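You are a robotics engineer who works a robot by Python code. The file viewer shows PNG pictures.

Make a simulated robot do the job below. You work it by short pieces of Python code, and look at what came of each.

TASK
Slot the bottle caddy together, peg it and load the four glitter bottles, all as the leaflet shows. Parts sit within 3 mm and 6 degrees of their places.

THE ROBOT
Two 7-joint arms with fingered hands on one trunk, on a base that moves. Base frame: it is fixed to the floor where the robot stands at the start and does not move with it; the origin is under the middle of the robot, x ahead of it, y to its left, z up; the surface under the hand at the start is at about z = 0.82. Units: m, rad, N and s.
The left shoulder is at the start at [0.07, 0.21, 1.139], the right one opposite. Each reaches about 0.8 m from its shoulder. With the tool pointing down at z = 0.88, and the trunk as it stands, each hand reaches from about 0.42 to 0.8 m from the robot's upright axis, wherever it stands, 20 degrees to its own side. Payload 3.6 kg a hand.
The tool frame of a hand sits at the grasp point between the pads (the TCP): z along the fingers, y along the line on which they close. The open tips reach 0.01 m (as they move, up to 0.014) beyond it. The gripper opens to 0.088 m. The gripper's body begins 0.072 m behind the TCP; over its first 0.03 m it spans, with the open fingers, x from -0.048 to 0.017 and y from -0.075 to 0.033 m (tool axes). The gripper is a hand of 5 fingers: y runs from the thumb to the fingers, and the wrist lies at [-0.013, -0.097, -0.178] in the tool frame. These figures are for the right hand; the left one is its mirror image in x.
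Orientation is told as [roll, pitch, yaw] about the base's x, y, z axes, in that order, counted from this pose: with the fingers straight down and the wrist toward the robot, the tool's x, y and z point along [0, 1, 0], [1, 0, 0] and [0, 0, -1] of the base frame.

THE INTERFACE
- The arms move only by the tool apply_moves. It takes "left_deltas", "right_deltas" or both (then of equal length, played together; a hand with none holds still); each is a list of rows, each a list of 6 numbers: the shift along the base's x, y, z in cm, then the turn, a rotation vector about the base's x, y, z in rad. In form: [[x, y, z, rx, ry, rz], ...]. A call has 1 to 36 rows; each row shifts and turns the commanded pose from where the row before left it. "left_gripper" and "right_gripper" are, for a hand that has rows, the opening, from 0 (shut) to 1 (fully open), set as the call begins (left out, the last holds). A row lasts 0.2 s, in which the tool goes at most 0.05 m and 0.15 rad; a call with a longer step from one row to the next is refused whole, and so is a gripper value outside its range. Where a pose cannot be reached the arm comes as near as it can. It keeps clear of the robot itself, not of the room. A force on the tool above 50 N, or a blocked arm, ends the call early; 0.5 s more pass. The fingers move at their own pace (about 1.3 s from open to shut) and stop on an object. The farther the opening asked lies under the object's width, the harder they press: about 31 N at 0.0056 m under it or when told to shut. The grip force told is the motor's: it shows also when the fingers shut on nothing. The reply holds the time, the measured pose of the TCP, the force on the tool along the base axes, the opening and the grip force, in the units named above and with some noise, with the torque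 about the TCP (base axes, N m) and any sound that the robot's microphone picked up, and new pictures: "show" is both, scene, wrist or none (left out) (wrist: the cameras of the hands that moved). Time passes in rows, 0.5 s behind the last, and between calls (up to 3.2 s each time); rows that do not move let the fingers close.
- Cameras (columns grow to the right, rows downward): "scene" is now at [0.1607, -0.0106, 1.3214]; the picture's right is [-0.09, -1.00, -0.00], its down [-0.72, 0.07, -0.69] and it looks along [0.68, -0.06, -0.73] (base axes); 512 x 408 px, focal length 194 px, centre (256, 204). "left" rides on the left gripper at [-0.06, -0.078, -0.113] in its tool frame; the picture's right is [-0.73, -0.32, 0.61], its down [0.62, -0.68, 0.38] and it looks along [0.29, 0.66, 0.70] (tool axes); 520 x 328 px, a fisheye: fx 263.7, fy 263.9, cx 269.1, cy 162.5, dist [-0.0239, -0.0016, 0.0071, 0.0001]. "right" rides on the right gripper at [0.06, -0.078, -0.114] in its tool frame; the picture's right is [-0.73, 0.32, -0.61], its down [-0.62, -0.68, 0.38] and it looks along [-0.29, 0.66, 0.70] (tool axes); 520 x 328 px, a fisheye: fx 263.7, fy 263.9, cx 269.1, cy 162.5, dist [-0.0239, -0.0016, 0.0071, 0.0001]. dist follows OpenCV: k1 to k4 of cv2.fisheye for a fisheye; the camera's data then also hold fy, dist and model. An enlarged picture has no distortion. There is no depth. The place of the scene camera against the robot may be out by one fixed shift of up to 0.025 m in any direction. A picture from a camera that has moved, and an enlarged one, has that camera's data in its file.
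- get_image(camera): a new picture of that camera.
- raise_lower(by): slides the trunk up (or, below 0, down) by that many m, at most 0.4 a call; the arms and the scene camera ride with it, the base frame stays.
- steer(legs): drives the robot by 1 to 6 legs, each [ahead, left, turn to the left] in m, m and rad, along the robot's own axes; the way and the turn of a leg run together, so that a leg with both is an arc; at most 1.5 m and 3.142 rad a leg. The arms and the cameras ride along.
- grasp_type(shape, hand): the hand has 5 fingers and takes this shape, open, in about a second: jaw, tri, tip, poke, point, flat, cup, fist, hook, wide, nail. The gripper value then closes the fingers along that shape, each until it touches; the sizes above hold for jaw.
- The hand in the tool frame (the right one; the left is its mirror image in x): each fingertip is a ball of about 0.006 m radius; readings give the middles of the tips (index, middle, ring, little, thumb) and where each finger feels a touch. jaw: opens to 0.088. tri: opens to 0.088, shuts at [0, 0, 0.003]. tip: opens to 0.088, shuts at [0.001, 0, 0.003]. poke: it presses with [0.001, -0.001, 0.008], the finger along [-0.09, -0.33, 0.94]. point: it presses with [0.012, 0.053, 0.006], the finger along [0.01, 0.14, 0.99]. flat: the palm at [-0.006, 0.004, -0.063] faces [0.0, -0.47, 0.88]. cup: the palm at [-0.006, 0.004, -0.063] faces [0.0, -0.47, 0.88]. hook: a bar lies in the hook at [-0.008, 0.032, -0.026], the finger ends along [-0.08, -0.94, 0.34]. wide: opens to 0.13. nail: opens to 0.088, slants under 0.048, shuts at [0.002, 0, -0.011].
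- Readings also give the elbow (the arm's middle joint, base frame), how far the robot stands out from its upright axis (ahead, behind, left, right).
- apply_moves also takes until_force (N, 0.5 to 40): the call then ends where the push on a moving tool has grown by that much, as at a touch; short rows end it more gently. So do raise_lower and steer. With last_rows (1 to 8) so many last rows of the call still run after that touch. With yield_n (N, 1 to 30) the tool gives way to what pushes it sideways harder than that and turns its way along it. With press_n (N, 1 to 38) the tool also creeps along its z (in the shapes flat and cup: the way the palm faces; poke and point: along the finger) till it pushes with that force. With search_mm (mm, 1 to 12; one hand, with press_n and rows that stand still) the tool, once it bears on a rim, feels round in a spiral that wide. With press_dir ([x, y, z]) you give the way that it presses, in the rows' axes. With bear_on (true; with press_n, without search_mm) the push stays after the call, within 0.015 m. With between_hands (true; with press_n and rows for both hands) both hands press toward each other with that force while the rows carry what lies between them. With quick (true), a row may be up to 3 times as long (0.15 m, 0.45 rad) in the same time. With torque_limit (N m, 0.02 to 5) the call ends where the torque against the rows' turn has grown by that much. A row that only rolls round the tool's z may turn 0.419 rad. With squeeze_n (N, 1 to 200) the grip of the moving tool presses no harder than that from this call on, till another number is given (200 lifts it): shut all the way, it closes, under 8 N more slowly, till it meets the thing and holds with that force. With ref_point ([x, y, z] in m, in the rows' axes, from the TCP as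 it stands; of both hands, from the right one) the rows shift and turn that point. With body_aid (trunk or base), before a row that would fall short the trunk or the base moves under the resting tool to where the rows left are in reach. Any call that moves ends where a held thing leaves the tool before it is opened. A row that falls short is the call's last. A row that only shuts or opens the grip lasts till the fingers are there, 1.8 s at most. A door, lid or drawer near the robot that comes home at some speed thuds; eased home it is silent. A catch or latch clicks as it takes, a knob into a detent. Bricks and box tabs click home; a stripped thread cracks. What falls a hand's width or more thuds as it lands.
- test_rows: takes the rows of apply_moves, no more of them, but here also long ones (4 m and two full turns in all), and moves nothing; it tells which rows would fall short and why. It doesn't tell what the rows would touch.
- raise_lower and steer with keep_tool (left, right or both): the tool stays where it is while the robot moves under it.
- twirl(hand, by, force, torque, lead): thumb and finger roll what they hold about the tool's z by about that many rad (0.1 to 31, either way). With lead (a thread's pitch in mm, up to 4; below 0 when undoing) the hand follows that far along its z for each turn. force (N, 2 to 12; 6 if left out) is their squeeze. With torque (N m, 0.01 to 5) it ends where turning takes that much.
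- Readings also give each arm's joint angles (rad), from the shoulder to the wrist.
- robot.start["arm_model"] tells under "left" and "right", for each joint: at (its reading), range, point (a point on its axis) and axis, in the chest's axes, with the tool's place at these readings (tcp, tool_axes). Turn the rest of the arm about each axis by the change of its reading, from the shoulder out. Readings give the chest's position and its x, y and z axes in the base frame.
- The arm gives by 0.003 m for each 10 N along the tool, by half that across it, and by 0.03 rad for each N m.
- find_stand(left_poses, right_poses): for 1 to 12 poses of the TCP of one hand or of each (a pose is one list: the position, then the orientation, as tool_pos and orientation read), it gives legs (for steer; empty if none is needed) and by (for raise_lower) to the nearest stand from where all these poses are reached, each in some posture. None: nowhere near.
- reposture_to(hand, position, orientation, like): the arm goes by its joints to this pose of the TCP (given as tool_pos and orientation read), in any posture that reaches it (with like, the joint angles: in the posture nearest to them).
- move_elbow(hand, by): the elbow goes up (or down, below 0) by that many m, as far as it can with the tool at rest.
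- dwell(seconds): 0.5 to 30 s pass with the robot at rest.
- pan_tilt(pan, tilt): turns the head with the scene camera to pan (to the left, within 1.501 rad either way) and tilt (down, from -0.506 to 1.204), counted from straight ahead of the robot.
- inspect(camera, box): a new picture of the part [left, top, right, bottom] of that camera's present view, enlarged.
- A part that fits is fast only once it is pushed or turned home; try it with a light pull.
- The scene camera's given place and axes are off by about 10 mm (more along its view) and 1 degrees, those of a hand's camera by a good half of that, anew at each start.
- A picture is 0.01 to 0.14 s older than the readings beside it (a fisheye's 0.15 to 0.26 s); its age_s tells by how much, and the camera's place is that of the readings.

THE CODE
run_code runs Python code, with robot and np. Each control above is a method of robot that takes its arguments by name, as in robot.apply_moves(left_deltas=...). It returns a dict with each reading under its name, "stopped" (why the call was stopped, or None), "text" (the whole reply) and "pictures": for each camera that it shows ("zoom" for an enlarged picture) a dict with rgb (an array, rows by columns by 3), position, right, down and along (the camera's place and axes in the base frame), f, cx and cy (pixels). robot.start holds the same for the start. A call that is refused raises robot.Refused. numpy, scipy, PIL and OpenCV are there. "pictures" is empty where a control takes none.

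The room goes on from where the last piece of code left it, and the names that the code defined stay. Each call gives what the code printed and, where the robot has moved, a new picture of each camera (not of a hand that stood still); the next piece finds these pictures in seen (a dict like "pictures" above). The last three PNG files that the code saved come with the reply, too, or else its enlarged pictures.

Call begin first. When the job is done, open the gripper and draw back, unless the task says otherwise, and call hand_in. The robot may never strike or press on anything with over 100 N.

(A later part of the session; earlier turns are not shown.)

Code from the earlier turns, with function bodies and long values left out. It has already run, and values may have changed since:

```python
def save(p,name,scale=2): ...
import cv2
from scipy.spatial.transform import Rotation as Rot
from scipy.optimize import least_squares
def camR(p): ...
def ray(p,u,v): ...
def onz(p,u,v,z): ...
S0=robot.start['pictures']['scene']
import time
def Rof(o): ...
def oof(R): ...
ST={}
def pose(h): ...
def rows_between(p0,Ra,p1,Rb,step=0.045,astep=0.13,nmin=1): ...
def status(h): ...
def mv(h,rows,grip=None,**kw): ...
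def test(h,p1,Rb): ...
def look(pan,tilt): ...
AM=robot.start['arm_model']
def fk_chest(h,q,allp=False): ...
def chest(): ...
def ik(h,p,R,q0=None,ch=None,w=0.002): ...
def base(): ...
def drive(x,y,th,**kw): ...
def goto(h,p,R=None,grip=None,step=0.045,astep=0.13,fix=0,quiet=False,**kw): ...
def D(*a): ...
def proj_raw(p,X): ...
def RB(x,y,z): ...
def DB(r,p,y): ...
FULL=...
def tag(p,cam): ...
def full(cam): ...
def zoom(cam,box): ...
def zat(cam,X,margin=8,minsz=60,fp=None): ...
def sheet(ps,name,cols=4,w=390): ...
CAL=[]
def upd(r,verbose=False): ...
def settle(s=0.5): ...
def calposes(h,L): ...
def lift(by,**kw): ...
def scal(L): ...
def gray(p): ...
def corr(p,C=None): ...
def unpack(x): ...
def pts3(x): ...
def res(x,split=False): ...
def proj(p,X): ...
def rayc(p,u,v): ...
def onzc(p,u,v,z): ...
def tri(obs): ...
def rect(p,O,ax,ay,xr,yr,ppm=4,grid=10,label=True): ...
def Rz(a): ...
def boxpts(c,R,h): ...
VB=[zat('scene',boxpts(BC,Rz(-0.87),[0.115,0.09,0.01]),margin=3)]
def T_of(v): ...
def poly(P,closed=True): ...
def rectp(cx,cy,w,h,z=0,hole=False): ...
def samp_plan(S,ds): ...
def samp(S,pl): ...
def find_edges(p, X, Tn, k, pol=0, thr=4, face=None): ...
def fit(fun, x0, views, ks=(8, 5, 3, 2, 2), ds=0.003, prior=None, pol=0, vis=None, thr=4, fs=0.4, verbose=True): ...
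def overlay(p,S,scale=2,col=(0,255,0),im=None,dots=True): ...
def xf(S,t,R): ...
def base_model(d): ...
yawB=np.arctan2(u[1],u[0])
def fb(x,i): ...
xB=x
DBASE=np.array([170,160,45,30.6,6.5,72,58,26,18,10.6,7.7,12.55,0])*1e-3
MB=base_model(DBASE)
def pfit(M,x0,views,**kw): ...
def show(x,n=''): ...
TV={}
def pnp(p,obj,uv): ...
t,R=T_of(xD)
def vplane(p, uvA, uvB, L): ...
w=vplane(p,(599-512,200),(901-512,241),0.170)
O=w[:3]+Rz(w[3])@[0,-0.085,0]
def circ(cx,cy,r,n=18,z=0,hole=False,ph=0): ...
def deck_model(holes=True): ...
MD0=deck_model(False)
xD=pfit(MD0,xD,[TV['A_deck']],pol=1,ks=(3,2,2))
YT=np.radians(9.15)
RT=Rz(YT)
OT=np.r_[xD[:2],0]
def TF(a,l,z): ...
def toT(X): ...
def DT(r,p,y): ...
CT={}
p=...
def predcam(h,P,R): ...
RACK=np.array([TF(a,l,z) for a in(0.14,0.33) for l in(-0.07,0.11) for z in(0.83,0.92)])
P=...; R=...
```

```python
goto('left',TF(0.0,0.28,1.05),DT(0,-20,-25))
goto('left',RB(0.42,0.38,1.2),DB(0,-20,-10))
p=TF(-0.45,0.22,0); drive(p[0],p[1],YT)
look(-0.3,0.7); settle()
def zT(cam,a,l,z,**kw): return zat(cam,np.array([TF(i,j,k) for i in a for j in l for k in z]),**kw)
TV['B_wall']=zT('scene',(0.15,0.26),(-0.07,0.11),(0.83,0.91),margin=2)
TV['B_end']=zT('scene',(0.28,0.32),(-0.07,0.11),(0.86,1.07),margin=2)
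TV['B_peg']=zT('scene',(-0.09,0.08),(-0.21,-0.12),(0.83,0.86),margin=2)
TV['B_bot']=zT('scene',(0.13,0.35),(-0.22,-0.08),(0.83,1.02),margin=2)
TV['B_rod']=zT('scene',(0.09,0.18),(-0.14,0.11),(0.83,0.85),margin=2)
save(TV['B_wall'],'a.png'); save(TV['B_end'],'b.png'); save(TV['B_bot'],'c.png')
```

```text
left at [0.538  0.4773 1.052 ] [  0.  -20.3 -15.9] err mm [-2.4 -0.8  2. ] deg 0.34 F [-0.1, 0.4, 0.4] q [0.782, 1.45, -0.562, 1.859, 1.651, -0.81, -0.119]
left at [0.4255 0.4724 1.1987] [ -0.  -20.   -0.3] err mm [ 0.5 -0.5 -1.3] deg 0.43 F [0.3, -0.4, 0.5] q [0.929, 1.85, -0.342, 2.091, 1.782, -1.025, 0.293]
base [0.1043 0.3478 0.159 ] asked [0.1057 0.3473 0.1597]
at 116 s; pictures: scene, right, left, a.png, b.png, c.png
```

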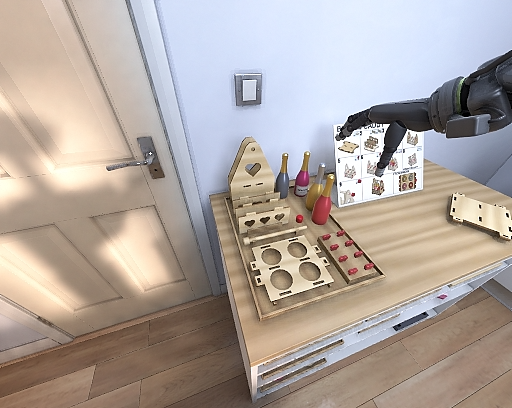

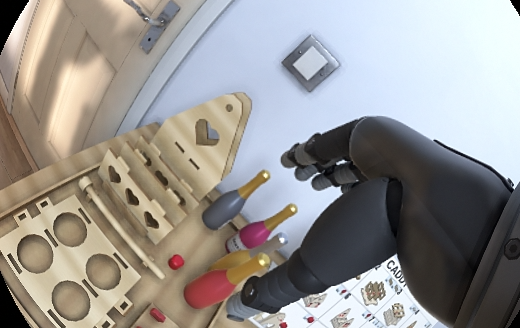

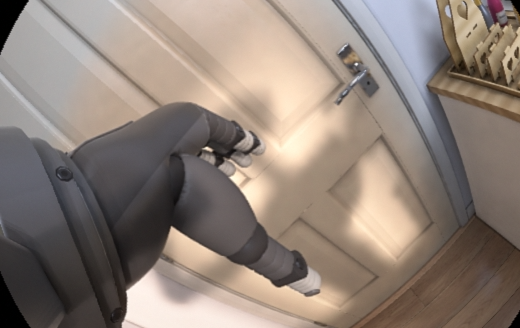

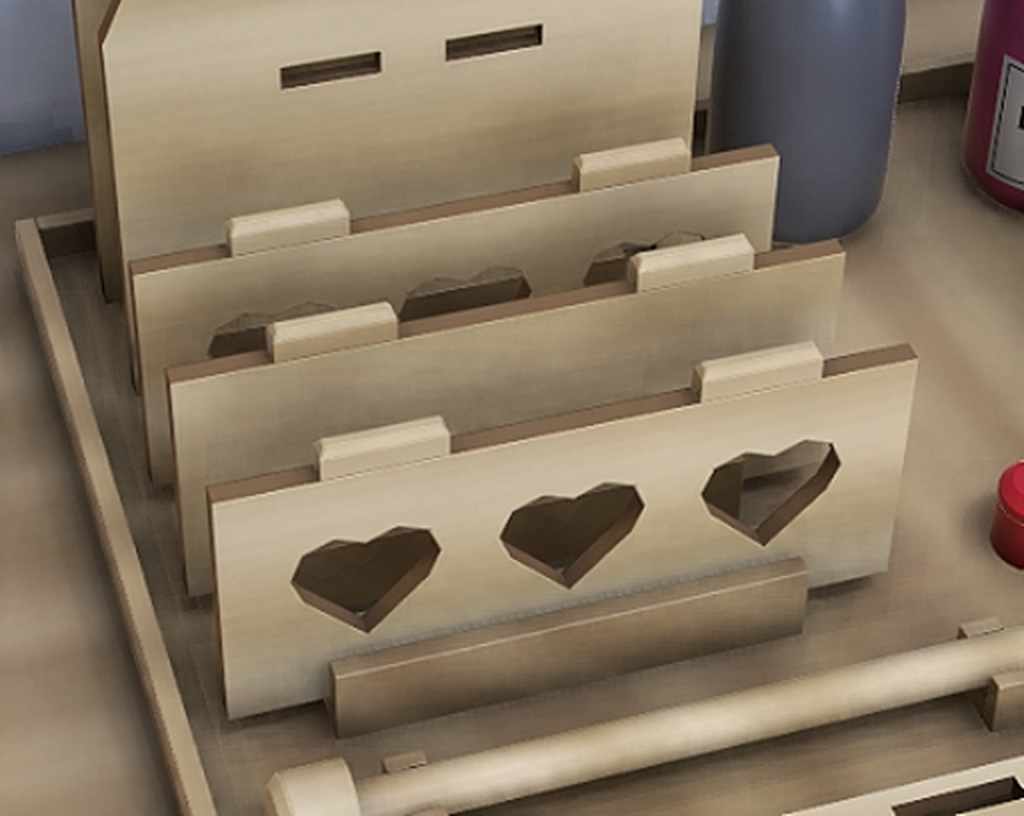

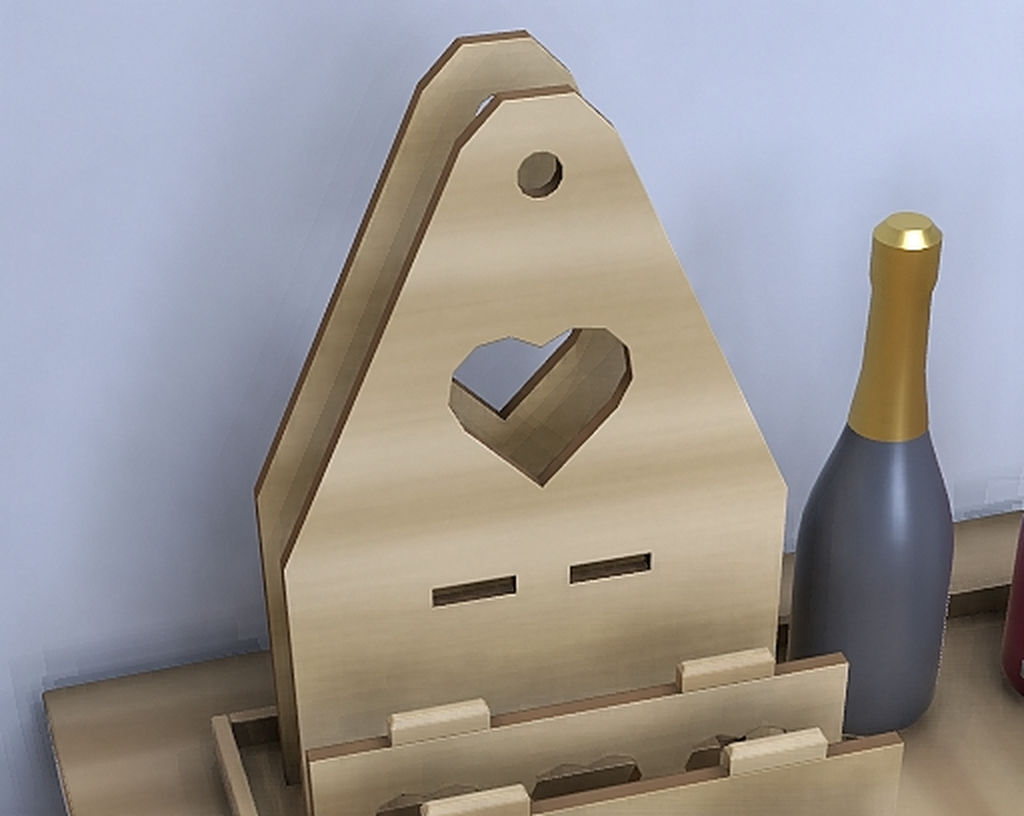

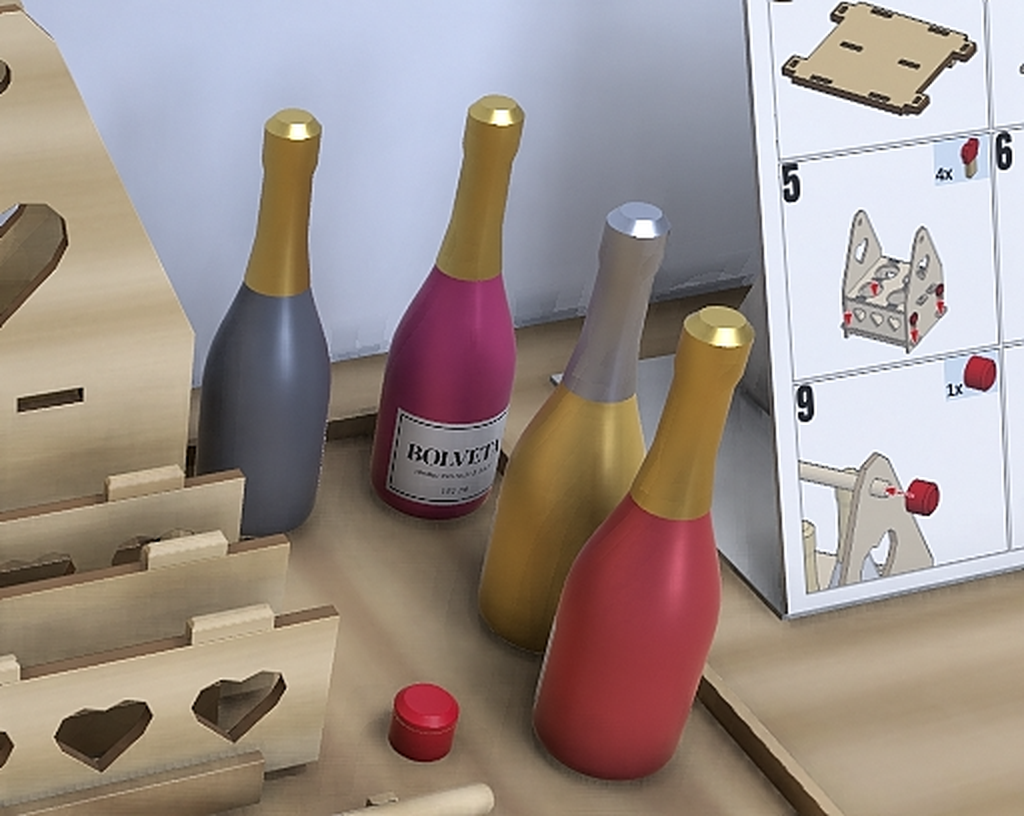

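```python
def T2(n,*obs):
    X,e=tri(obs); print(n,np.round(toT(X)*1e3,1),e.round(1)); return X
A,B=TV['A_wall'],TV['B_wall']
for n,a,b in [('w1L',(599-512,200),(211,503)),('w1R',(901-512,241),(918,358)),('w2L',(618-512,158),(169,382)),('w2R',(907-512,195),(845,251)),('w3L',(637-512,119),(134,274)),('w3R',(912-512,152),(780,156))]:
    T2(n,(A,*a),(B,b[0]/2,b[1]/2))
A,B=TV['A_end'],TV['B_end']
E1=T2('hole',(A,1313-1024,151),(B,540/2,174/2)); E2=T2('hearttip',(A,1308-1024,272),(B,542/2,487/2)); E3=T2('shL',(A,1210-1024,276),(B,286/2,568/2)); E4=T2('shR',(A,1408-1024,298),(B,787/2,487/2))
T2('top2',(A,1324-1024,100),(B,494/2,40/2))
A,B=TV['A_bot'],TV['B_bot']
BOT={}
for n,a,b in [('grey',(694-512,606-512),(293,117)),('pink',(804-512,623-512),(495,103)),('gold',(824-512,687-512),(638,212)),('red',(810-512,742-512),(718,319))]:
    BOT[n]=T2(n,(A,*a),(B,b[0]/2,b[1]/2))
CAP=T2('cap',(TV['A_wall'],969-512,322),(B,425/2,700/2))
O=(E3+E4)/2; ex=(E4-E3)/np.linalg.norm(E4-E3); ey=E1-O; ey-=ex*(ey@ex); ey/=np.linalg.norm(ey); print(ex@RT,ey@RT)
save(rect(TV['B_end'],O,ex,ey,(-100,100),(-70,150),5),'a.png',1)
save(TV['B_peg'],'b.png'); save(TV['B_rod'],'c.png')
```

```text
w1L [153.8 103.9 901.3] [0.2 0.2]
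w1R [152.8 -65.6 901.7] [0.1 0.1]
w2L [195.3 104.  901.8] [0.5 0.5]
w2R [194.9 -65.7 901.8] [0.1 0.1]
w3L [237.  103.3 902. ] [0.3 0.3]
w3R [235.2 -65.3 903.2] [0.2 0.2]
hole [ 280.6   19.3 1053. ] [0.1 0.1]
hearttip [283.9  18.4 953.2] [0.6 0.6]
shL [283.1  98.  940.3] [0.8 0.8]
shR [282.8 -61.3 940. ] [1. 1.]
top2 [ 325.8   19.1 1073.8] [0.1 0.1]
grey [ 313.  -108.6 1006.7] [0.8 0.8]
pink [ 300.2 -186.8 1007.3] [0.9 0.9]
gold [ 208.4 -191.6 1006.7] [0.6 0.6]
red [ 139.  -176.6 1006.8] [0.4 0.4]
cap [ 157.6 -109.8  845.6] [0.3 0.3]
[-0.002 -1.    -0.002] [-0.0212 -0.0019  0.9998]
at 116 s; pictures: a.png, b.png, c.png
```

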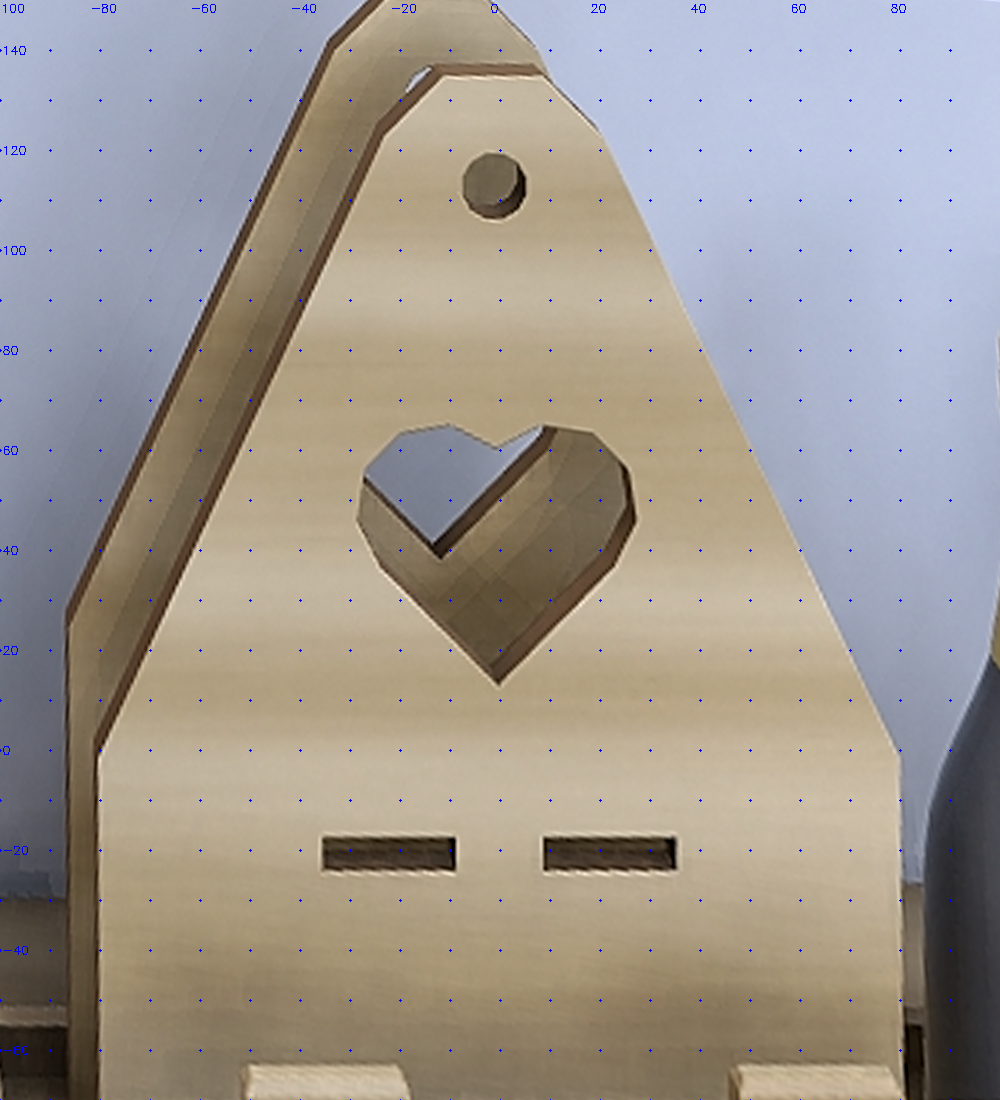

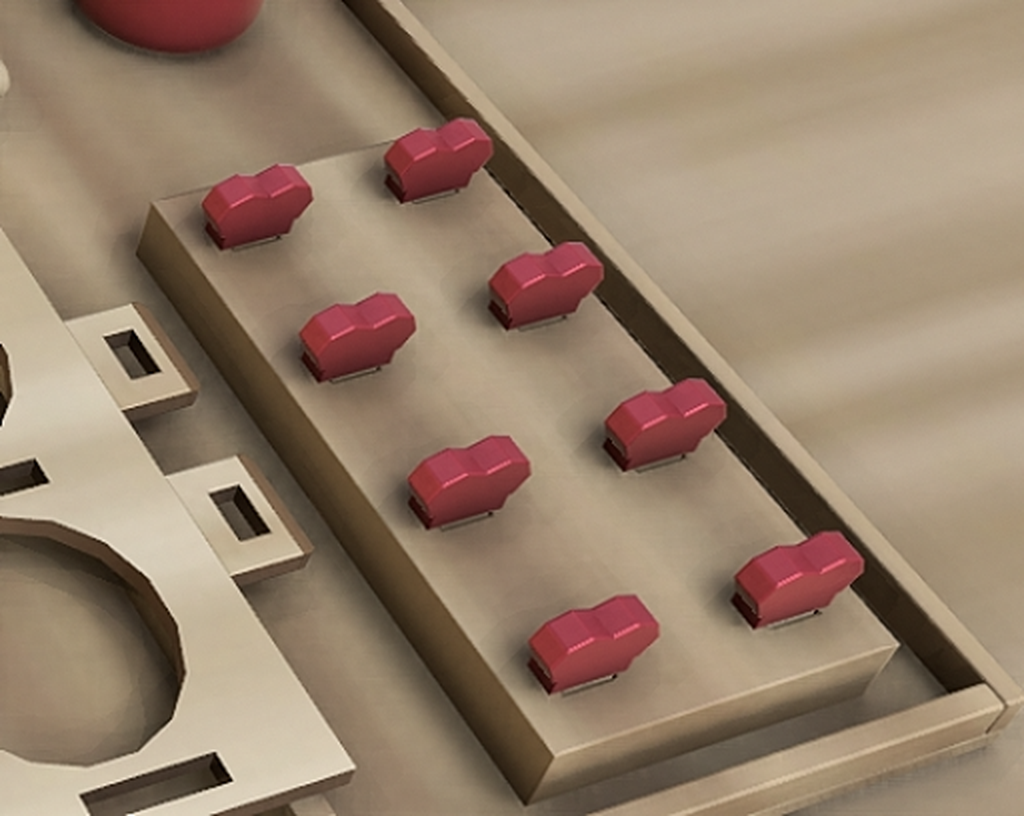

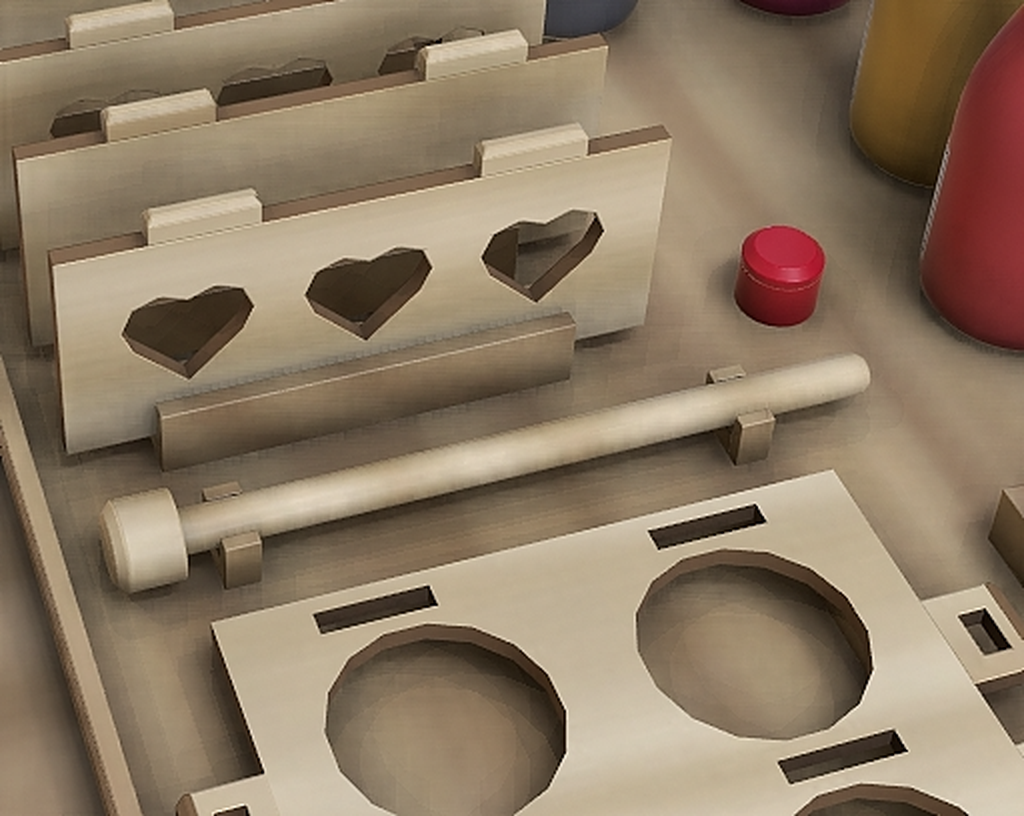

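```python
def shape(h,s): return upd(robot.grasp_type(shape=s,hand=h))
def grip(h,g,n=1,**kw): return mv(h,[[0]*6]*n,g,**kw)
def tips(h): return np.array(ST[h+'_fingertips'])
def tipsW(h):
    p,R=pose(h); return p+tips(h)@R.T
goto('right',RB(0.42,-0.20,1.12),DB(0,-20,15))
look(-0.5,0.6)
TIPS={}; pics=[]
for s in('jaw','tri','tip','nail'):
    shape('right',s)
    for g in(1,0.5,0.33,0.2,0.07):
        grip('right',g); TIPS[s,g]=tips('right'); print(s,g,ST['right_finger_gap'],np.round(tips('right')*1e3,1).tolist())
        if g==0.33:
            p,R=pose('right'); pics.append(zat('scene',boxpts(p-R[:,2]*0.03,R,[0.045,0.05,0.05]),margin=2)); pics.append(zat('right',boxpts(p-R[:,2]*0.02,R,[0.03,0.04,0.035]),margin=2))
sheet(pics[0::2]+pics[1::2],'a.png',4,400)
```

```text
>> right hand out of reach, approached as far as the arm can: row 2 (row 2: joint 2, 7 at its end (1 is at the shoulder); short by 0.043 m and 0.0 rad)
right at [0.5848 0.141  1.1377] [  0.2 -19.8  24.4] err mm [ 34.1 -75.8  17.7] deg 0.38 F [0.0, 0.0, -0.6] q [0.258, 2.56, -0.246, 2.321, -0.602, 0.094, 3.032]
jaw 1 0.088 [[5.0, 49.6, 1.0], [-9.1, 50.4, 3.2], [-22.7, 50.0, 0.0], [-36.0, 47.9, -16.4], [-0.4, -49.9, 0.3]]
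jaw 0.5 0.043 [[5.2, 28.2, 2.7], [-8.9, 28.0, 3.1], [-22.9, 28.7, 0.3], [-35.7, 30.2, -10.3], [0.3, -28.3, 2.6]]
jaw 0.33 0.0278 [[5.4, 19.8, 3.7], [-9.2, 20.0, 3.0], [-22.9, 20.4, 0.1], [-35.9, 22.9, -10.0], [-0.1, -20.7, 3.5]]
jaw 0.2 0.0184 [[5.3, 14.2, 3.5], [-9.6, 14.8, 3.2], [-22.5, 15.2, -0.1], [-35.7, 17.2, -9.8], [0.3, -14.6, 2.2]]
jaw 0.07 0.0047 [[5.2, 8.9, 2.2], [-8.7, 8.3, 3.3], [-22.3, 9.7, 0.2], [-36.1, 11.8, -9.9], [-0.4, -8.9, 3.7]]
tri 1 0.0825 [[7.4, 50.5, 1.4], [-7.6, 49.8, 3.1], [-21.6, -6.4, -45.8], [-30.7, -7.6, -52.4], [0.4, -50.6, 0.6]]
tri 0.5 0.0442 [[6.9, 28.9, 3.6], [-7.5, 28.1, 3.0], [-21.6, -6.4, -45.8], [-29.4, -7.1, -52.1], [0.2, -28.4, 2.0]]
tri 0.33 0.0276 [[7.4, 20.9, 2.8], [-7.2, 19.9, 2.6], [-21.6, -6.4, -45.8], [-29.4, -7.1, -52.1], [-0.1, -20.6, 3.1]]
tri 0.2 0.0162 [[7.0, 15.3, 3.9], [-6.8, 14.4, 3.0], [-21.6, -6.4, -45.8], [-31.4, -7.1, -51.3], [0.4, -13.8, 2.6]]
tri 0.07 0.0062 [[7.4, 9.4, 2.9], [-7.1, 9.6, 3.1], [-21.6, -6.4, -45.8], [-31.4, -7.1, -51.3], [0.7, -10.3, 2.2]]
tip 1 0.0796 [[1.1, 47.4, 3.6], [-7.4, -2.8, -39.4], [-21.9, -5.7, -47.1], [-29.7, -7.2, -52.2], [0.0, -50.0, 1.3]]
tip 0.5 0.0401 [[-0.7, 26.9, 2.8], [-7.8, -2.8, -40.2], [-21.9, -5.7, -47.1], [-29.7, -7.2, -52.2], [-0.9, -28.2, 2.2]]
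tip 0.33 0.0299 [[0.9, 20.0, 3.0], [-6.7, -3.0, -38.5], [-21.3, -5.7, -45.6], [-30.7, -7.0, -51.0], [0.1, -20.6, 1.6]]
tip 0.2 0.0155 [[2.0, 12.0, 3.0], [-6.8, -2.6, -40.3], [-20.6, -5.6, -46.6], [-30.7, -7.1, -51.3], [0.8, -10.8, 1.0]]
tip 0.07 0.008 [[0.7, 5.2, 1.8], [-6.0, -2.9, -40.5], [-20.6, -5.6, -46.6], [-31.2, -7.1, -53.1], [0.6, -5.8, 1.4]]
nail 1 0.0817 [[-0.2, 47.6, 2.5], [-7.0, -3.0, -39.6], [-20.4, -6.7, -45.7], [-30.0, -8.1, -51.8], [0.9, -50.3, 0.8]]
nail 0.5 0.0438 [[-0.1, 28.1, -11.5], [-6.9, -3.0, -39.3], [-20.4, -6.7, -45.7], [-30.6, -7.5, -52.8], [0.0, -28.2, -10.8]]
nail 0.33 0.0298 [[0.7, 20.4, -11.5], [-6.9, -3.3, -39.6], [-21.1, -5.8, -47.1], [-29.5, -7.2, -51.5], [0.8, -21.7, -12.4]]
nail 0.2 0.0173 [[2.0, 15.1, -10.5], [-6.4, -3.0, -39.4], [-20.9, -6.0, -46.0], [-31.2, -6.6, -51.5], [1.5, -15.3, -12.0]]
nail 0.07 0.0061 [[3.6, 8.4, -10.5], [-7.6, -3.4, -40.3], [-20.7, -6.5, -47.6], [-31.2, -6.6, -51.5], [2.3, -8.9, -12.1]]
at 146 s; pictures: scene, right, a.png
```

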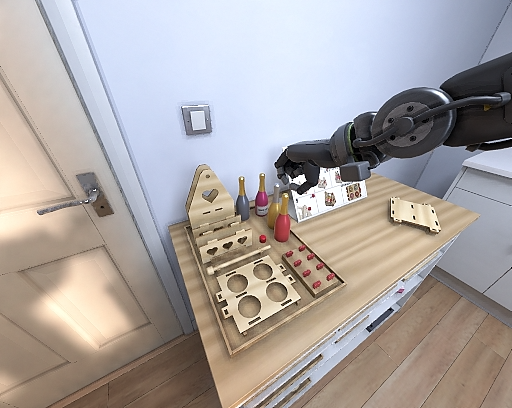

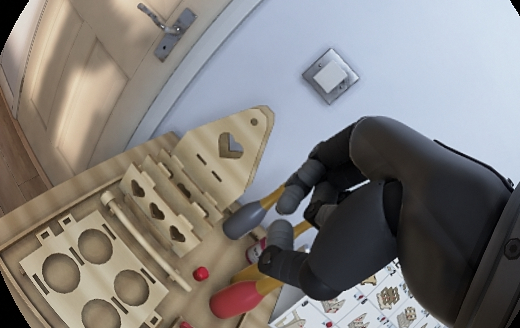

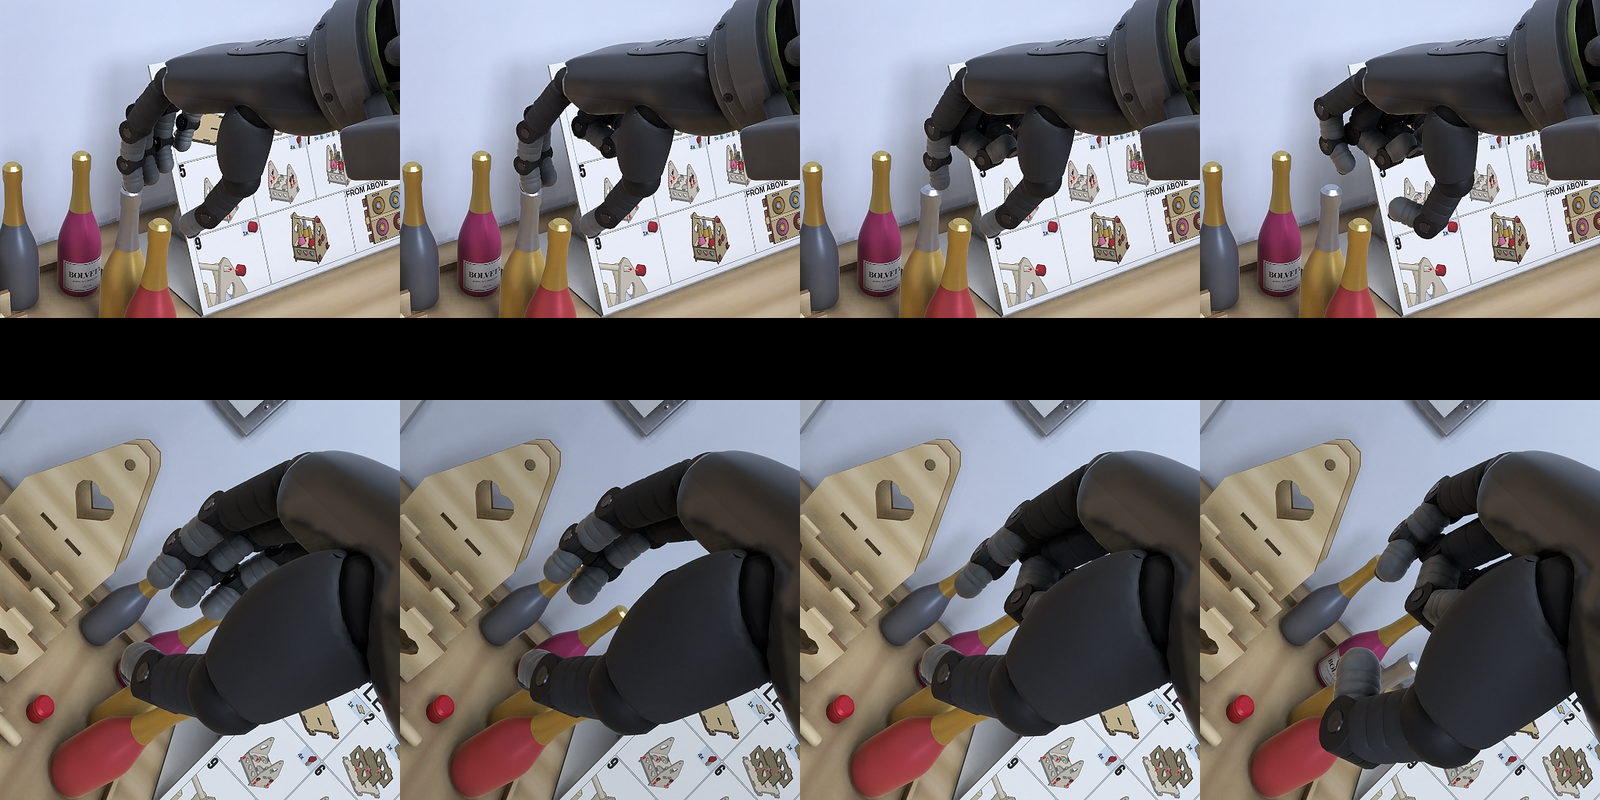

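```python
def margin(h,q):
    rg=np.array(AM[h]['range']); return np.minimum(q-rg[:,0],rg[:,1]-q)
def ikbest(h,p,R,ch=None,n=12,seed=0,all_=False):
    cp,cR=chest() if ch is None else ch
    pc=cR.T@(np.array(p)-cp); Rc=cR.T@R
    rg=np.array(AM[h]['range']); lo,hi=rg[:,0]+0.01,rg[:,1]-0.01; mid=rg.mean(1); hw=(rg[:,1]-rg[:,0])/2
    rs=np.random.RandomState(seed); out=[]
    def f(q):
        a,B=fk_chest(h,q)
        return np.r_[(a-pc),0.2*Rot.from_matrix(B@Rc.T).as_rotvec(),0.003*((q-mid)/hw)**3]
    for i in range(n):
        s=least_squares(f,mid+hw*rs.uniform(-0.7,0.7,7),bounds=(lo,hi),max_nfev=40)
        if np.linalg.norm(s.fun[:6])<0.001 and not any(np.abs(s.x-o[1]).max()<0.3 for o in out): out.append((margin(h,s.x).min(),s.x,fk_chest(h,s.x,True)[2][3]))
    out.sort(key=lambda o:-o[0])
    return out if all_ else (out[0] if out else None)
CH0=(np.array([0,0,1.139]),np.eye(3))
t0=time.time()
for P,O in [((0.55,-0.15,0.9),(0,0,0)),((0.55,-0.10,0.9),(0,0,20)),((0.55,-0.15,0.86),(45,0,0)),((0.55,-0.15,0.86),(45,0,90)),((0.55,-0.15,1.07),(0,0,90))]:
    print(P,O)
    for o in ikbest('right',P,D(*O),CH0,all_=True)[:3]: print('   ',round(o[0],2),o[1].round(2),o[2].round(2))
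print(time.time()-t0)
```

```text
(0.55, -0.15, 0.9) (0, 0, 0)
    0.36 [ 1.74  0.75 -1.98  1.91 -2.23  1.05 -1.73] [ 0.31 -0.4   0.03]
    0.32 [ 1.68  0.77 -1.91  1.91  0.9  -1.09  1.38] [ 0.31 -0.4   0.02]
    0.02 [-1.12  2.54  0.77  1.91 -2.16  0.82 -1.53] [ 0.31 -0.37  0.1 ]
(0.55, -0.1, 0.9) (0, 0, 20)
    0.5 [ 1.65  0.71 -1.87  1.85 -2.15  0.91 -2.09] [ 0.32 -0.39  0.01]
    0.37 [ 1.44  0.74 -1.61  1.85  0.94 -1.05  0.94] [ 0.31 -0.39 -0.03]
(0.55, -0.15, 0.86) (45, 0, 0)
    0.75 [ 1.02  1.02 -1.37  1.76 -1.89  0.38 -2.13] [ 0.23 -0.46 -0.09]
    0.75 [ 1.    1.02 -1.35  1.76  1.25 -0.39  1.01] [ 0.23 -0.46 -0.09]
    0.75 [ 0.79  0.98 -1.07  1.76 -1.91  0.52 -2.23] [ 0.21 -0.45 -0.12]
(0.55, -0.15, 0.86) (45, 0, 90)
(0.55, -0.15, 1.07) (0, 0, 90)
    0.19 [ 2.03  0.67 -1.99  1.32 -0.63  1.22  2.03] [ 0.3  -0.38  0.1 ]
    0.12 [ 1.9   0.71 -1.76  1.32  2.35 -1.3  -1.02] [ 0.31 -0.39  0.08]
6.932267665863037
at 146 s; pictures: none, as the robot has not moved
```

```python
shape('right','jaw'); lift(0.2)
def repose(h,P,R,like):
    r=upd(robot.reposture_to(hand=h,position=[float(x) for x in P],orientation=[float(x) for x in oof(R)],like=[float(x) for x in like]))
    print(h,ST[h+'_tool_pos'],np.degrees(ST[h+'_orientation']).round(1),ST[h+'_joint angles'],'elbow',ST[h+'_elbow']); return r
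P=RB(0.50,-0.22,1.22); R=DB(10,-20,15)
q,e1,e2=ik('right',P,R,q0=[1.2,0.9,-1.3,1.9,1.0,-0.8,0.9]); print(q,e1,e2)
repose('right',P,R,q)
P=RB(0.50,0.22,1.22); R=DB(-10,-20,-15)
q,e1,e2=ik('left',P,R,q0=[1.2,0.9,-1.3,1.9,1.0,-0.8,0.9]); print(q,e1,e2)
repose('left',P,R,q)
look(0,0.8)
```

```text
[ 1.281   1.3675 -1.2005  2.2456  1.0477 -0.7866  0.835 ] 1.1036837400009192e-05 2.5379663609576472e-05
right [0.6334, 0.2092, 1.2202] [ 10.1 -20.   24.2] [1.187, 1.368, -1.107, 2.257, 1.038, -0.796, 0.827] elbow [0.3383, -0.1251, 1.318]
[ 1.2732  1.3579 -1.2043  2.2553  1.0143 -0.7936  0.8646] 1.0821765596316124e-05 2.843063821476135e-05
left [0.5618, 0.6441, 1.2203] [-10.1 -19.9  -5.6] [1.182, 1.361, -1.101, 2.271, 1.012, -0.813, 0.859] elbow [0.179, 0.8731, 1.3159]
at 158 s; pictures: scene, right, left
```

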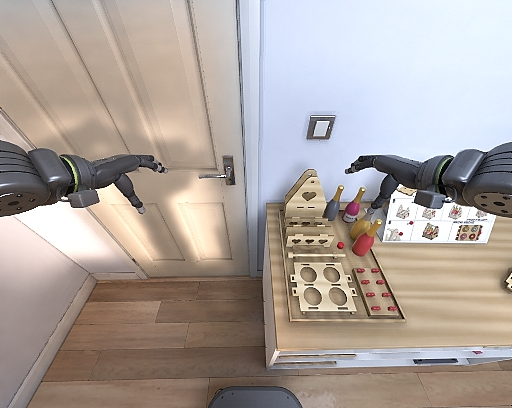

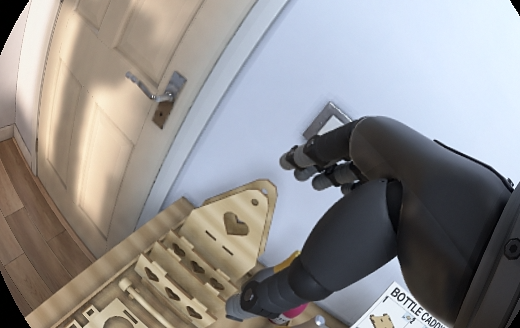

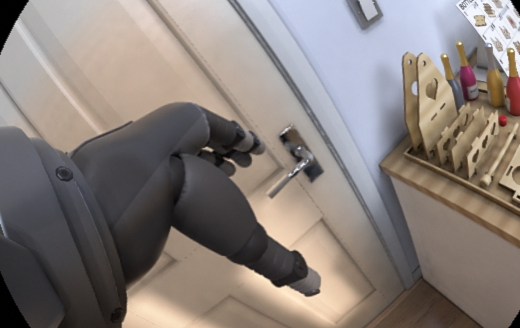

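```python
fp=full('scene'); print('table corners',toT(onzc(fp,269,350,0.82)),toT(onzc(fp,510,346,0.82)),toT(onzc(fp,267,203,0.82)))
drive(0.15,-0.55,np.radians(10.2))
lift(-0.2)
look(0,0.85)
def CF(u,v,z): return np.r_[xB[:2],0]+Rz(yawB)@np.array([u,v,z])
yawB=Rot.from_rotvec(xB[3:6]).as_euler('xyz')[2]
for P,R in [(CF(0.02,-0.17,0.875),Rz(yawB+np.pi/2)@D(30,-40,-20)),(CF(0.05,-0.18,0.86),Rz(yawB+np.pi/2)@D(45,-35,-20))]:
    c=predcam('right',P,R); print(c['position'],proj(c,xf(MB[:4,0],*T_of(xB))).round().tolist(),test('right',P,R)['text'])
```

```text
table corners [-0.172  0.185  0.82 ] [-0.1626 -0.4944  0.82  ] [0.4082 0.1675 0.82  ]
base [ 0.1551 -0.5548  0.179 ] asked [ 0.15  -0.55   0.178]
[ 0.4465 -0.7016  0.9227] [[132.0, 179.0], [307.0, 229.0], [273.0, 183.0], [165.0, 150.0]] every row is in reach
right fingertips at the last pose, as now bent (base frame): [[0.61, -0.636, 0.906], [0.619, -0.646, 0.902], [0.627, -0.657, 0.899], [0.628, -0.678, 0.903], [0.542, -0.668, 0.843]]
[ 0.4762 -0.759   0.9165] [[134.0, 180.0], [305.0, 201.0], [288.0, 167.0], [179.0, 155.0]] every row is in reach
right fingertips at the last pose, as now bent (base frame): [[0.623, -0.665, 0.889], [0.633, -0.672, 0.882], [0.642, -0.682, 0.876], [0.646, -0.702, 0.877], [0.551, -0.698, 0.831]]
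at 171 s; pictures: scene, right, left
```

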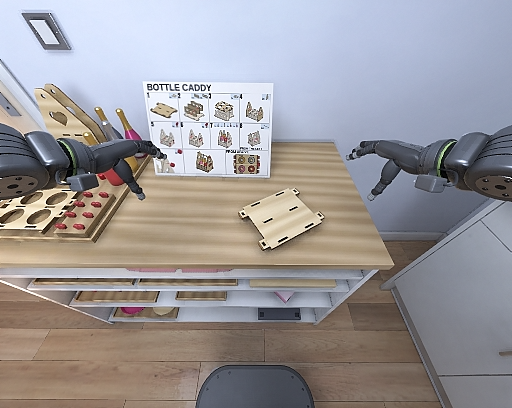

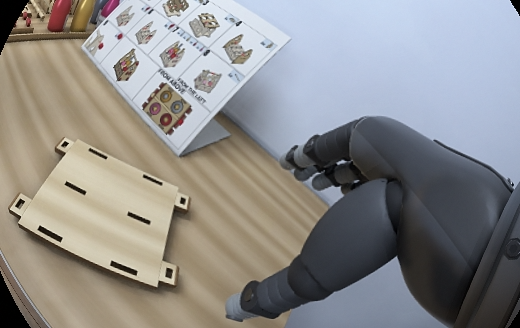

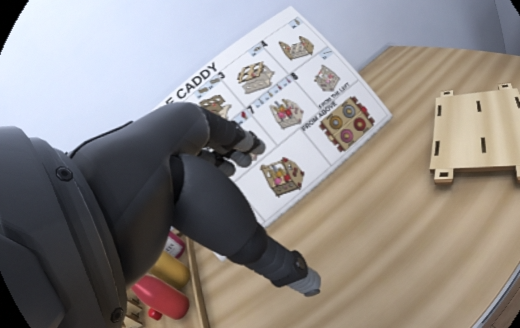

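```python
grip('right',0.3)
P,R=CF(-0.02,-0.19,0.875),Rz(yawB+np.pi/2)@D(55,-45,-25)
c=predcam('right',P,R); print(P,c['position'],proj(c,xf(MB[:4,0],*T_of(xB))).round().tolist(),test('right',P,R)['text'])
goto('right',P+[0,0,0.06],R); goto('right',P,R); settle()
z=zat('right',xf(MB,*T_of(xB)).reshape(-1,3),margin=10); save(z,'a.png'); VB.append(z)
```

```text
[ 0.5352 -0.6377  0.875 ] [ 0.4199 -0.7229  0.9028] [[204.0, 229.0], [370.0, 234.0], [331.0, 211.0], [226.0, 207.0]] every row is in reach
right fingertips at the last pose, as now bent (base frame): [[0.546, -0.63, 0.891], [0.556, -0.635, 0.883], [0.566, -0.643, 0.877], [0.574, -0.658, 0.874], [0.523, -0.639, 0.86]]
right at [ 0.5363 -0.6388  0.9349] [ 54.7 -45.   15.6] err mm [ 1.1 -1.1 -0.1] deg 0.25 F [-0.2, 0.3, 0.8] q [-0.609, 1.079, -0.04, 2.328, 0.346, 0.3, 1.058]
right at [ 0.5352 -0.6364  0.8757] [ 55.5 -44.9  15.3] err mm [-0.   1.3  0.7] deg 0.34 F [0.8, 0.2, 0.1] q [-0.496, 1.007, -0.253, 2.154, 0.271, 0.424, 1.018]
at 179 s; pictures: scene, right, a.png
```

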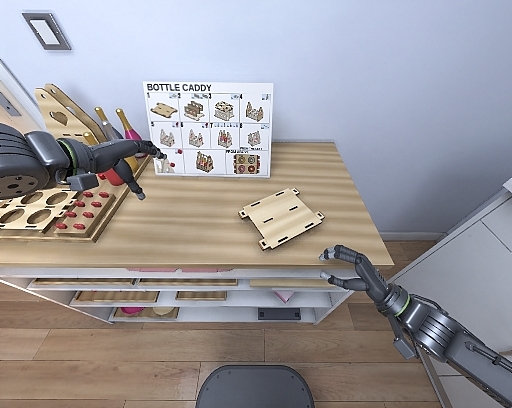

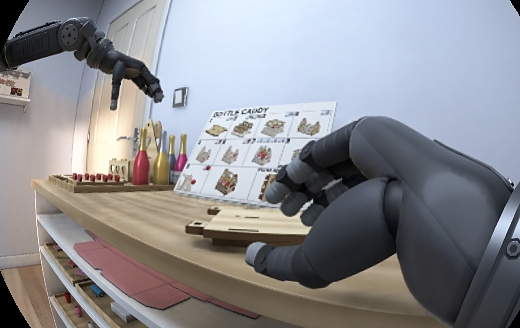

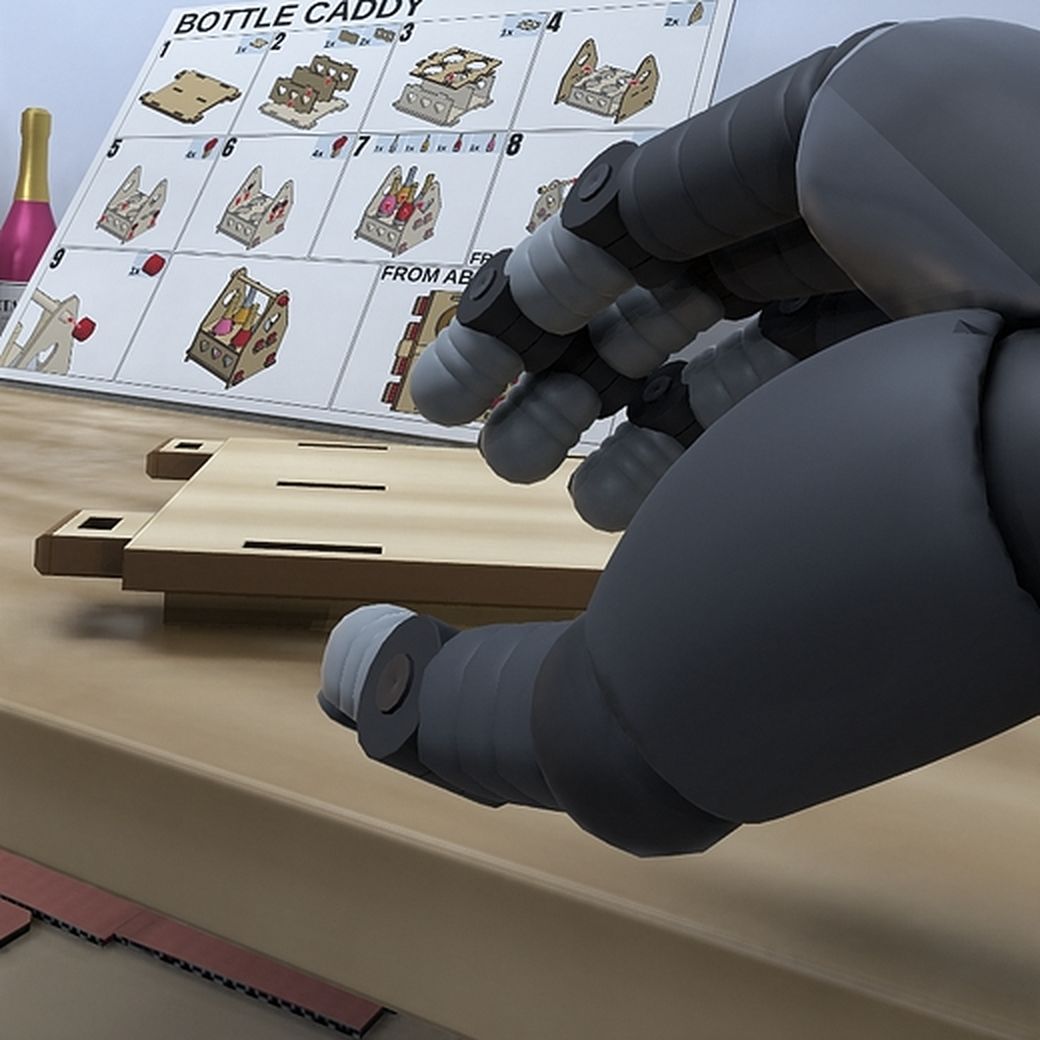

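```python
t,R=T_of(xB)
save(rect(z,t+R@[0,-0.08,0],R[:,0],[0,0,1],(-120,0),(-30,10),8),'a.png',1)
P,R=pose('right')
R2=Rz(np.radians(-35))@R; P2=P+[-0.02,0.0,0.0]
P2=np.array([0.50,-0.50,0.872]); R2=Rz(yawB+np.pi/2)@D(60,-45,-65)
c=predcam('right',P2,R2); print(c['position'],proj(c,xf(MB[:4,0],*T_of(xB))).round().tolist(),test('right',P2,R2)['text'])
```

```text
[ 0.356  -0.5014  0.8964] [[299.0, 242.0], [388.0, 217.0], [304.0, 209.0], [214.0, 218.0]] every row is in reach
right fingertips at the last pose, as now bent (base frame): [[0.512, -0.5, 0.888], [0.517, -0.51, 0.879], [0.521, -0.522, 0.873], [0.519, -0.538, 0.869], [0.489, -0.492, 0.857]]
at 179 s; pictures: scene, a.png
```

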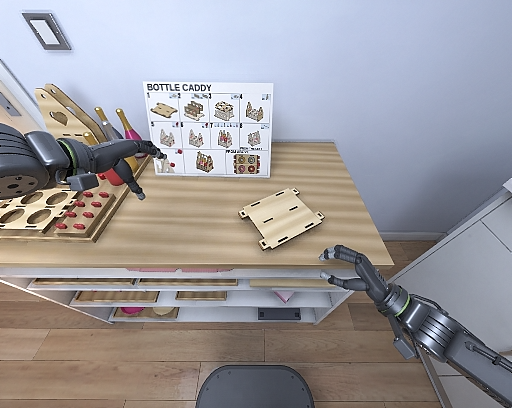

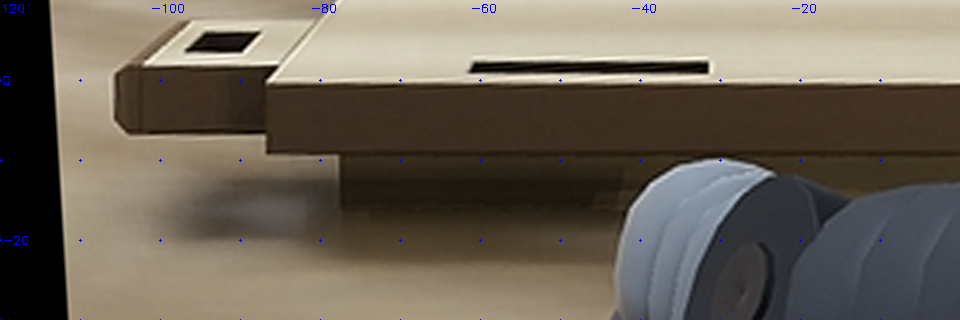

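```python
P,R=pose('right')
goto('right',P+[0,0,0.08],R)
shape('right','tri')
R=D(0,1.2,40); P=np.r_[xB[:2],0.90]
print(test('right',P,R)['text'])
goto('right',P+[0,0,0.04],R,grip=1.0)
goto('right',np.r_[xB[:2],0.86],R,fix=1); settle(1.0); status('right'); print(ST['right_mean force'],tipsW('right'))
r=mv('right',[[0,0,-0.15,0,0,0]]*14,until_force=3); status('right'); print(tipsW('right')); print(r['text'])
```

```text
right at [ 0.5358 -0.6368  0.9562] [ 55.3 -44.7  15.4] err mm [ 0.6 -0.4  0.7] deg 0.21 F [1.0, -0.2, -0.2] q [-0.639, 1.101, 0.028, 2.386, 0.394, 0.257, 1.061]
every row is in reach
right fingertips at the last pose, as now bent (base frame): [[0.724, -0.491, 0.897], [0.735, -0.503, 0.896], [0.702, -0.548, 0.946], [0.707, -0.555, 0.951], [0.654, -0.561, 0.9]]
right at [ 0.6916 -0.5278  0.9396] [-0.1  1.4 40.1] err mm [-0.9  1.5 -0.4] deg 0.28 F [0.6, -0.4, -0.2] q [1.199, 0.654, -1.159, 1.888, 0.979, -1.316, 0.621]
right at [ 0.6933 -0.5297  0.86  ] [ 0.3  1.1 40.2] err mm [ 0.8 -0.4  0. ] deg 0.33 F [0.3, 0.2, -0.8] q [1.101, 0.672, -1.29, 1.831, 0.855, -1.117, 0.648]
right pos [ 0.6934 -0.5293  0.8597] ori [ 0.3  1.1 40.2] F [0.5, 0.0, -0.9] T [-0.03, -0.02, 0.0] gap 0.0799 grip 0.2
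[0.16, 0.27, -0.15] [[ 0.7262 -0.4913  0.8564]
 [ 0.7365 -0.5029  0.8563]
 [ 0.7029 -0.5492  0.9049]
 [ 0.7088 -0.5559  0.9113]
 [ 0.6563 -0.5621  0.8595]]
STOPPED: stopped in row 7 (right hand): the force on the tool changed by as much as was asked; the commanded pose now lies on the row's line, as far along as the tool got
  >> stopped in row 7 (right hand): the force on the tool changed by as much as was asked; the commanded pose now lies on the row's line, as far along as the tool got
right pos [ 0.6931 -0.5284  0.8522] ori [ 0.2  1.  40.1] F [0.9, -0.5, 1.8] T [0.01, -0.06, -0.01] gap 0.08 grip 0.1
[[ 0.7259 -0.4904  0.8491]
 [ 0.7358 -0.5019  0.848 ]
 [ 0.7024 -0.5484  0.8974]
 [ 0.7083 -0.5551  0.9038]
 [ 0.6559 -0.5611  0.8518]]
time: 189.7
left_tool_pos: [0.601, -0.2479, 1.0202]
left_orientation: [-0.175, -0.349, -0.078]
left_force: [-0.6, 0.7, -0.4]
left_wrist_torque: [-0.02, 0.0, 0.02]
left_finger_gap: 0.0878
left_gripper_force: 0.0
left_shape: jaw
left_fingertips: [[-0.0052, 0.0486, 0.0019], [0.0085, 0.0506, 0.0029], [0.0228, 0.0502, -0.0002], [0.0368, 0.0477, -0.0159], [0.0004, -0.0502, 0.0001]]
left_joint angles: [1.176, 1.363, -1.103, 2.271, 1.007, -0.808, 0.86]
left_elbow: [0.2162, -0.0287, 1.1184]
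right_tool_pos: [0.6931, -0.5284, 0.8522]
right_orientation: [0.004, 0.017, 0.7]
right_force: [0.9, -0.5, 1.8]
right_wrist_torque: [0.01, -0.06, -0.01]
right_finger_gap: 0.08
right_gripper_force: 0.1
right_shape: tri
right_fingertips: [[0.0079, 0.0496, 0.0023], [-0.0072, 0.0498, 0.0033], [-0.0211, -0.0065, -0.0452], [-0.03, -0.0064, -0.0516], [-0.0011, -0.0495, 0.0012]]
right_touch: [-, [-0.0097, 0.0523, 0.0096], -, -, -]
right_joint angles: [1.087, 0.67, -1.292, 1.826, 0.84, -1.103, 0.649]
right_elbow: [0.5174, -0.8716, 1.0263]
right joints allow a turn about the tool's z of: [2.094, -1.745]
trunk travel left (down, up): [-0.676, 0.264]
robot x, y, heading: [0.155, -0.5548, 0.179]
stands out: [0.602, 0.267, 0.575, 0.448]
chest position: [0.1531, -0.5509, 1.1411]
chest axes: [[0.9838, 0.179, -0.0024], [-0.179, 0.9839, -0.0006], [0.0023, 0.001, 1.0]]
head pan, tilt: [0.002, 0.85]
stopped in row 7 (right hand): the force on the tool changed by as much as was asked; the commanded pose now lies on the row's line, as far along as the tool got
at 190 s; pictures: scene, right
```

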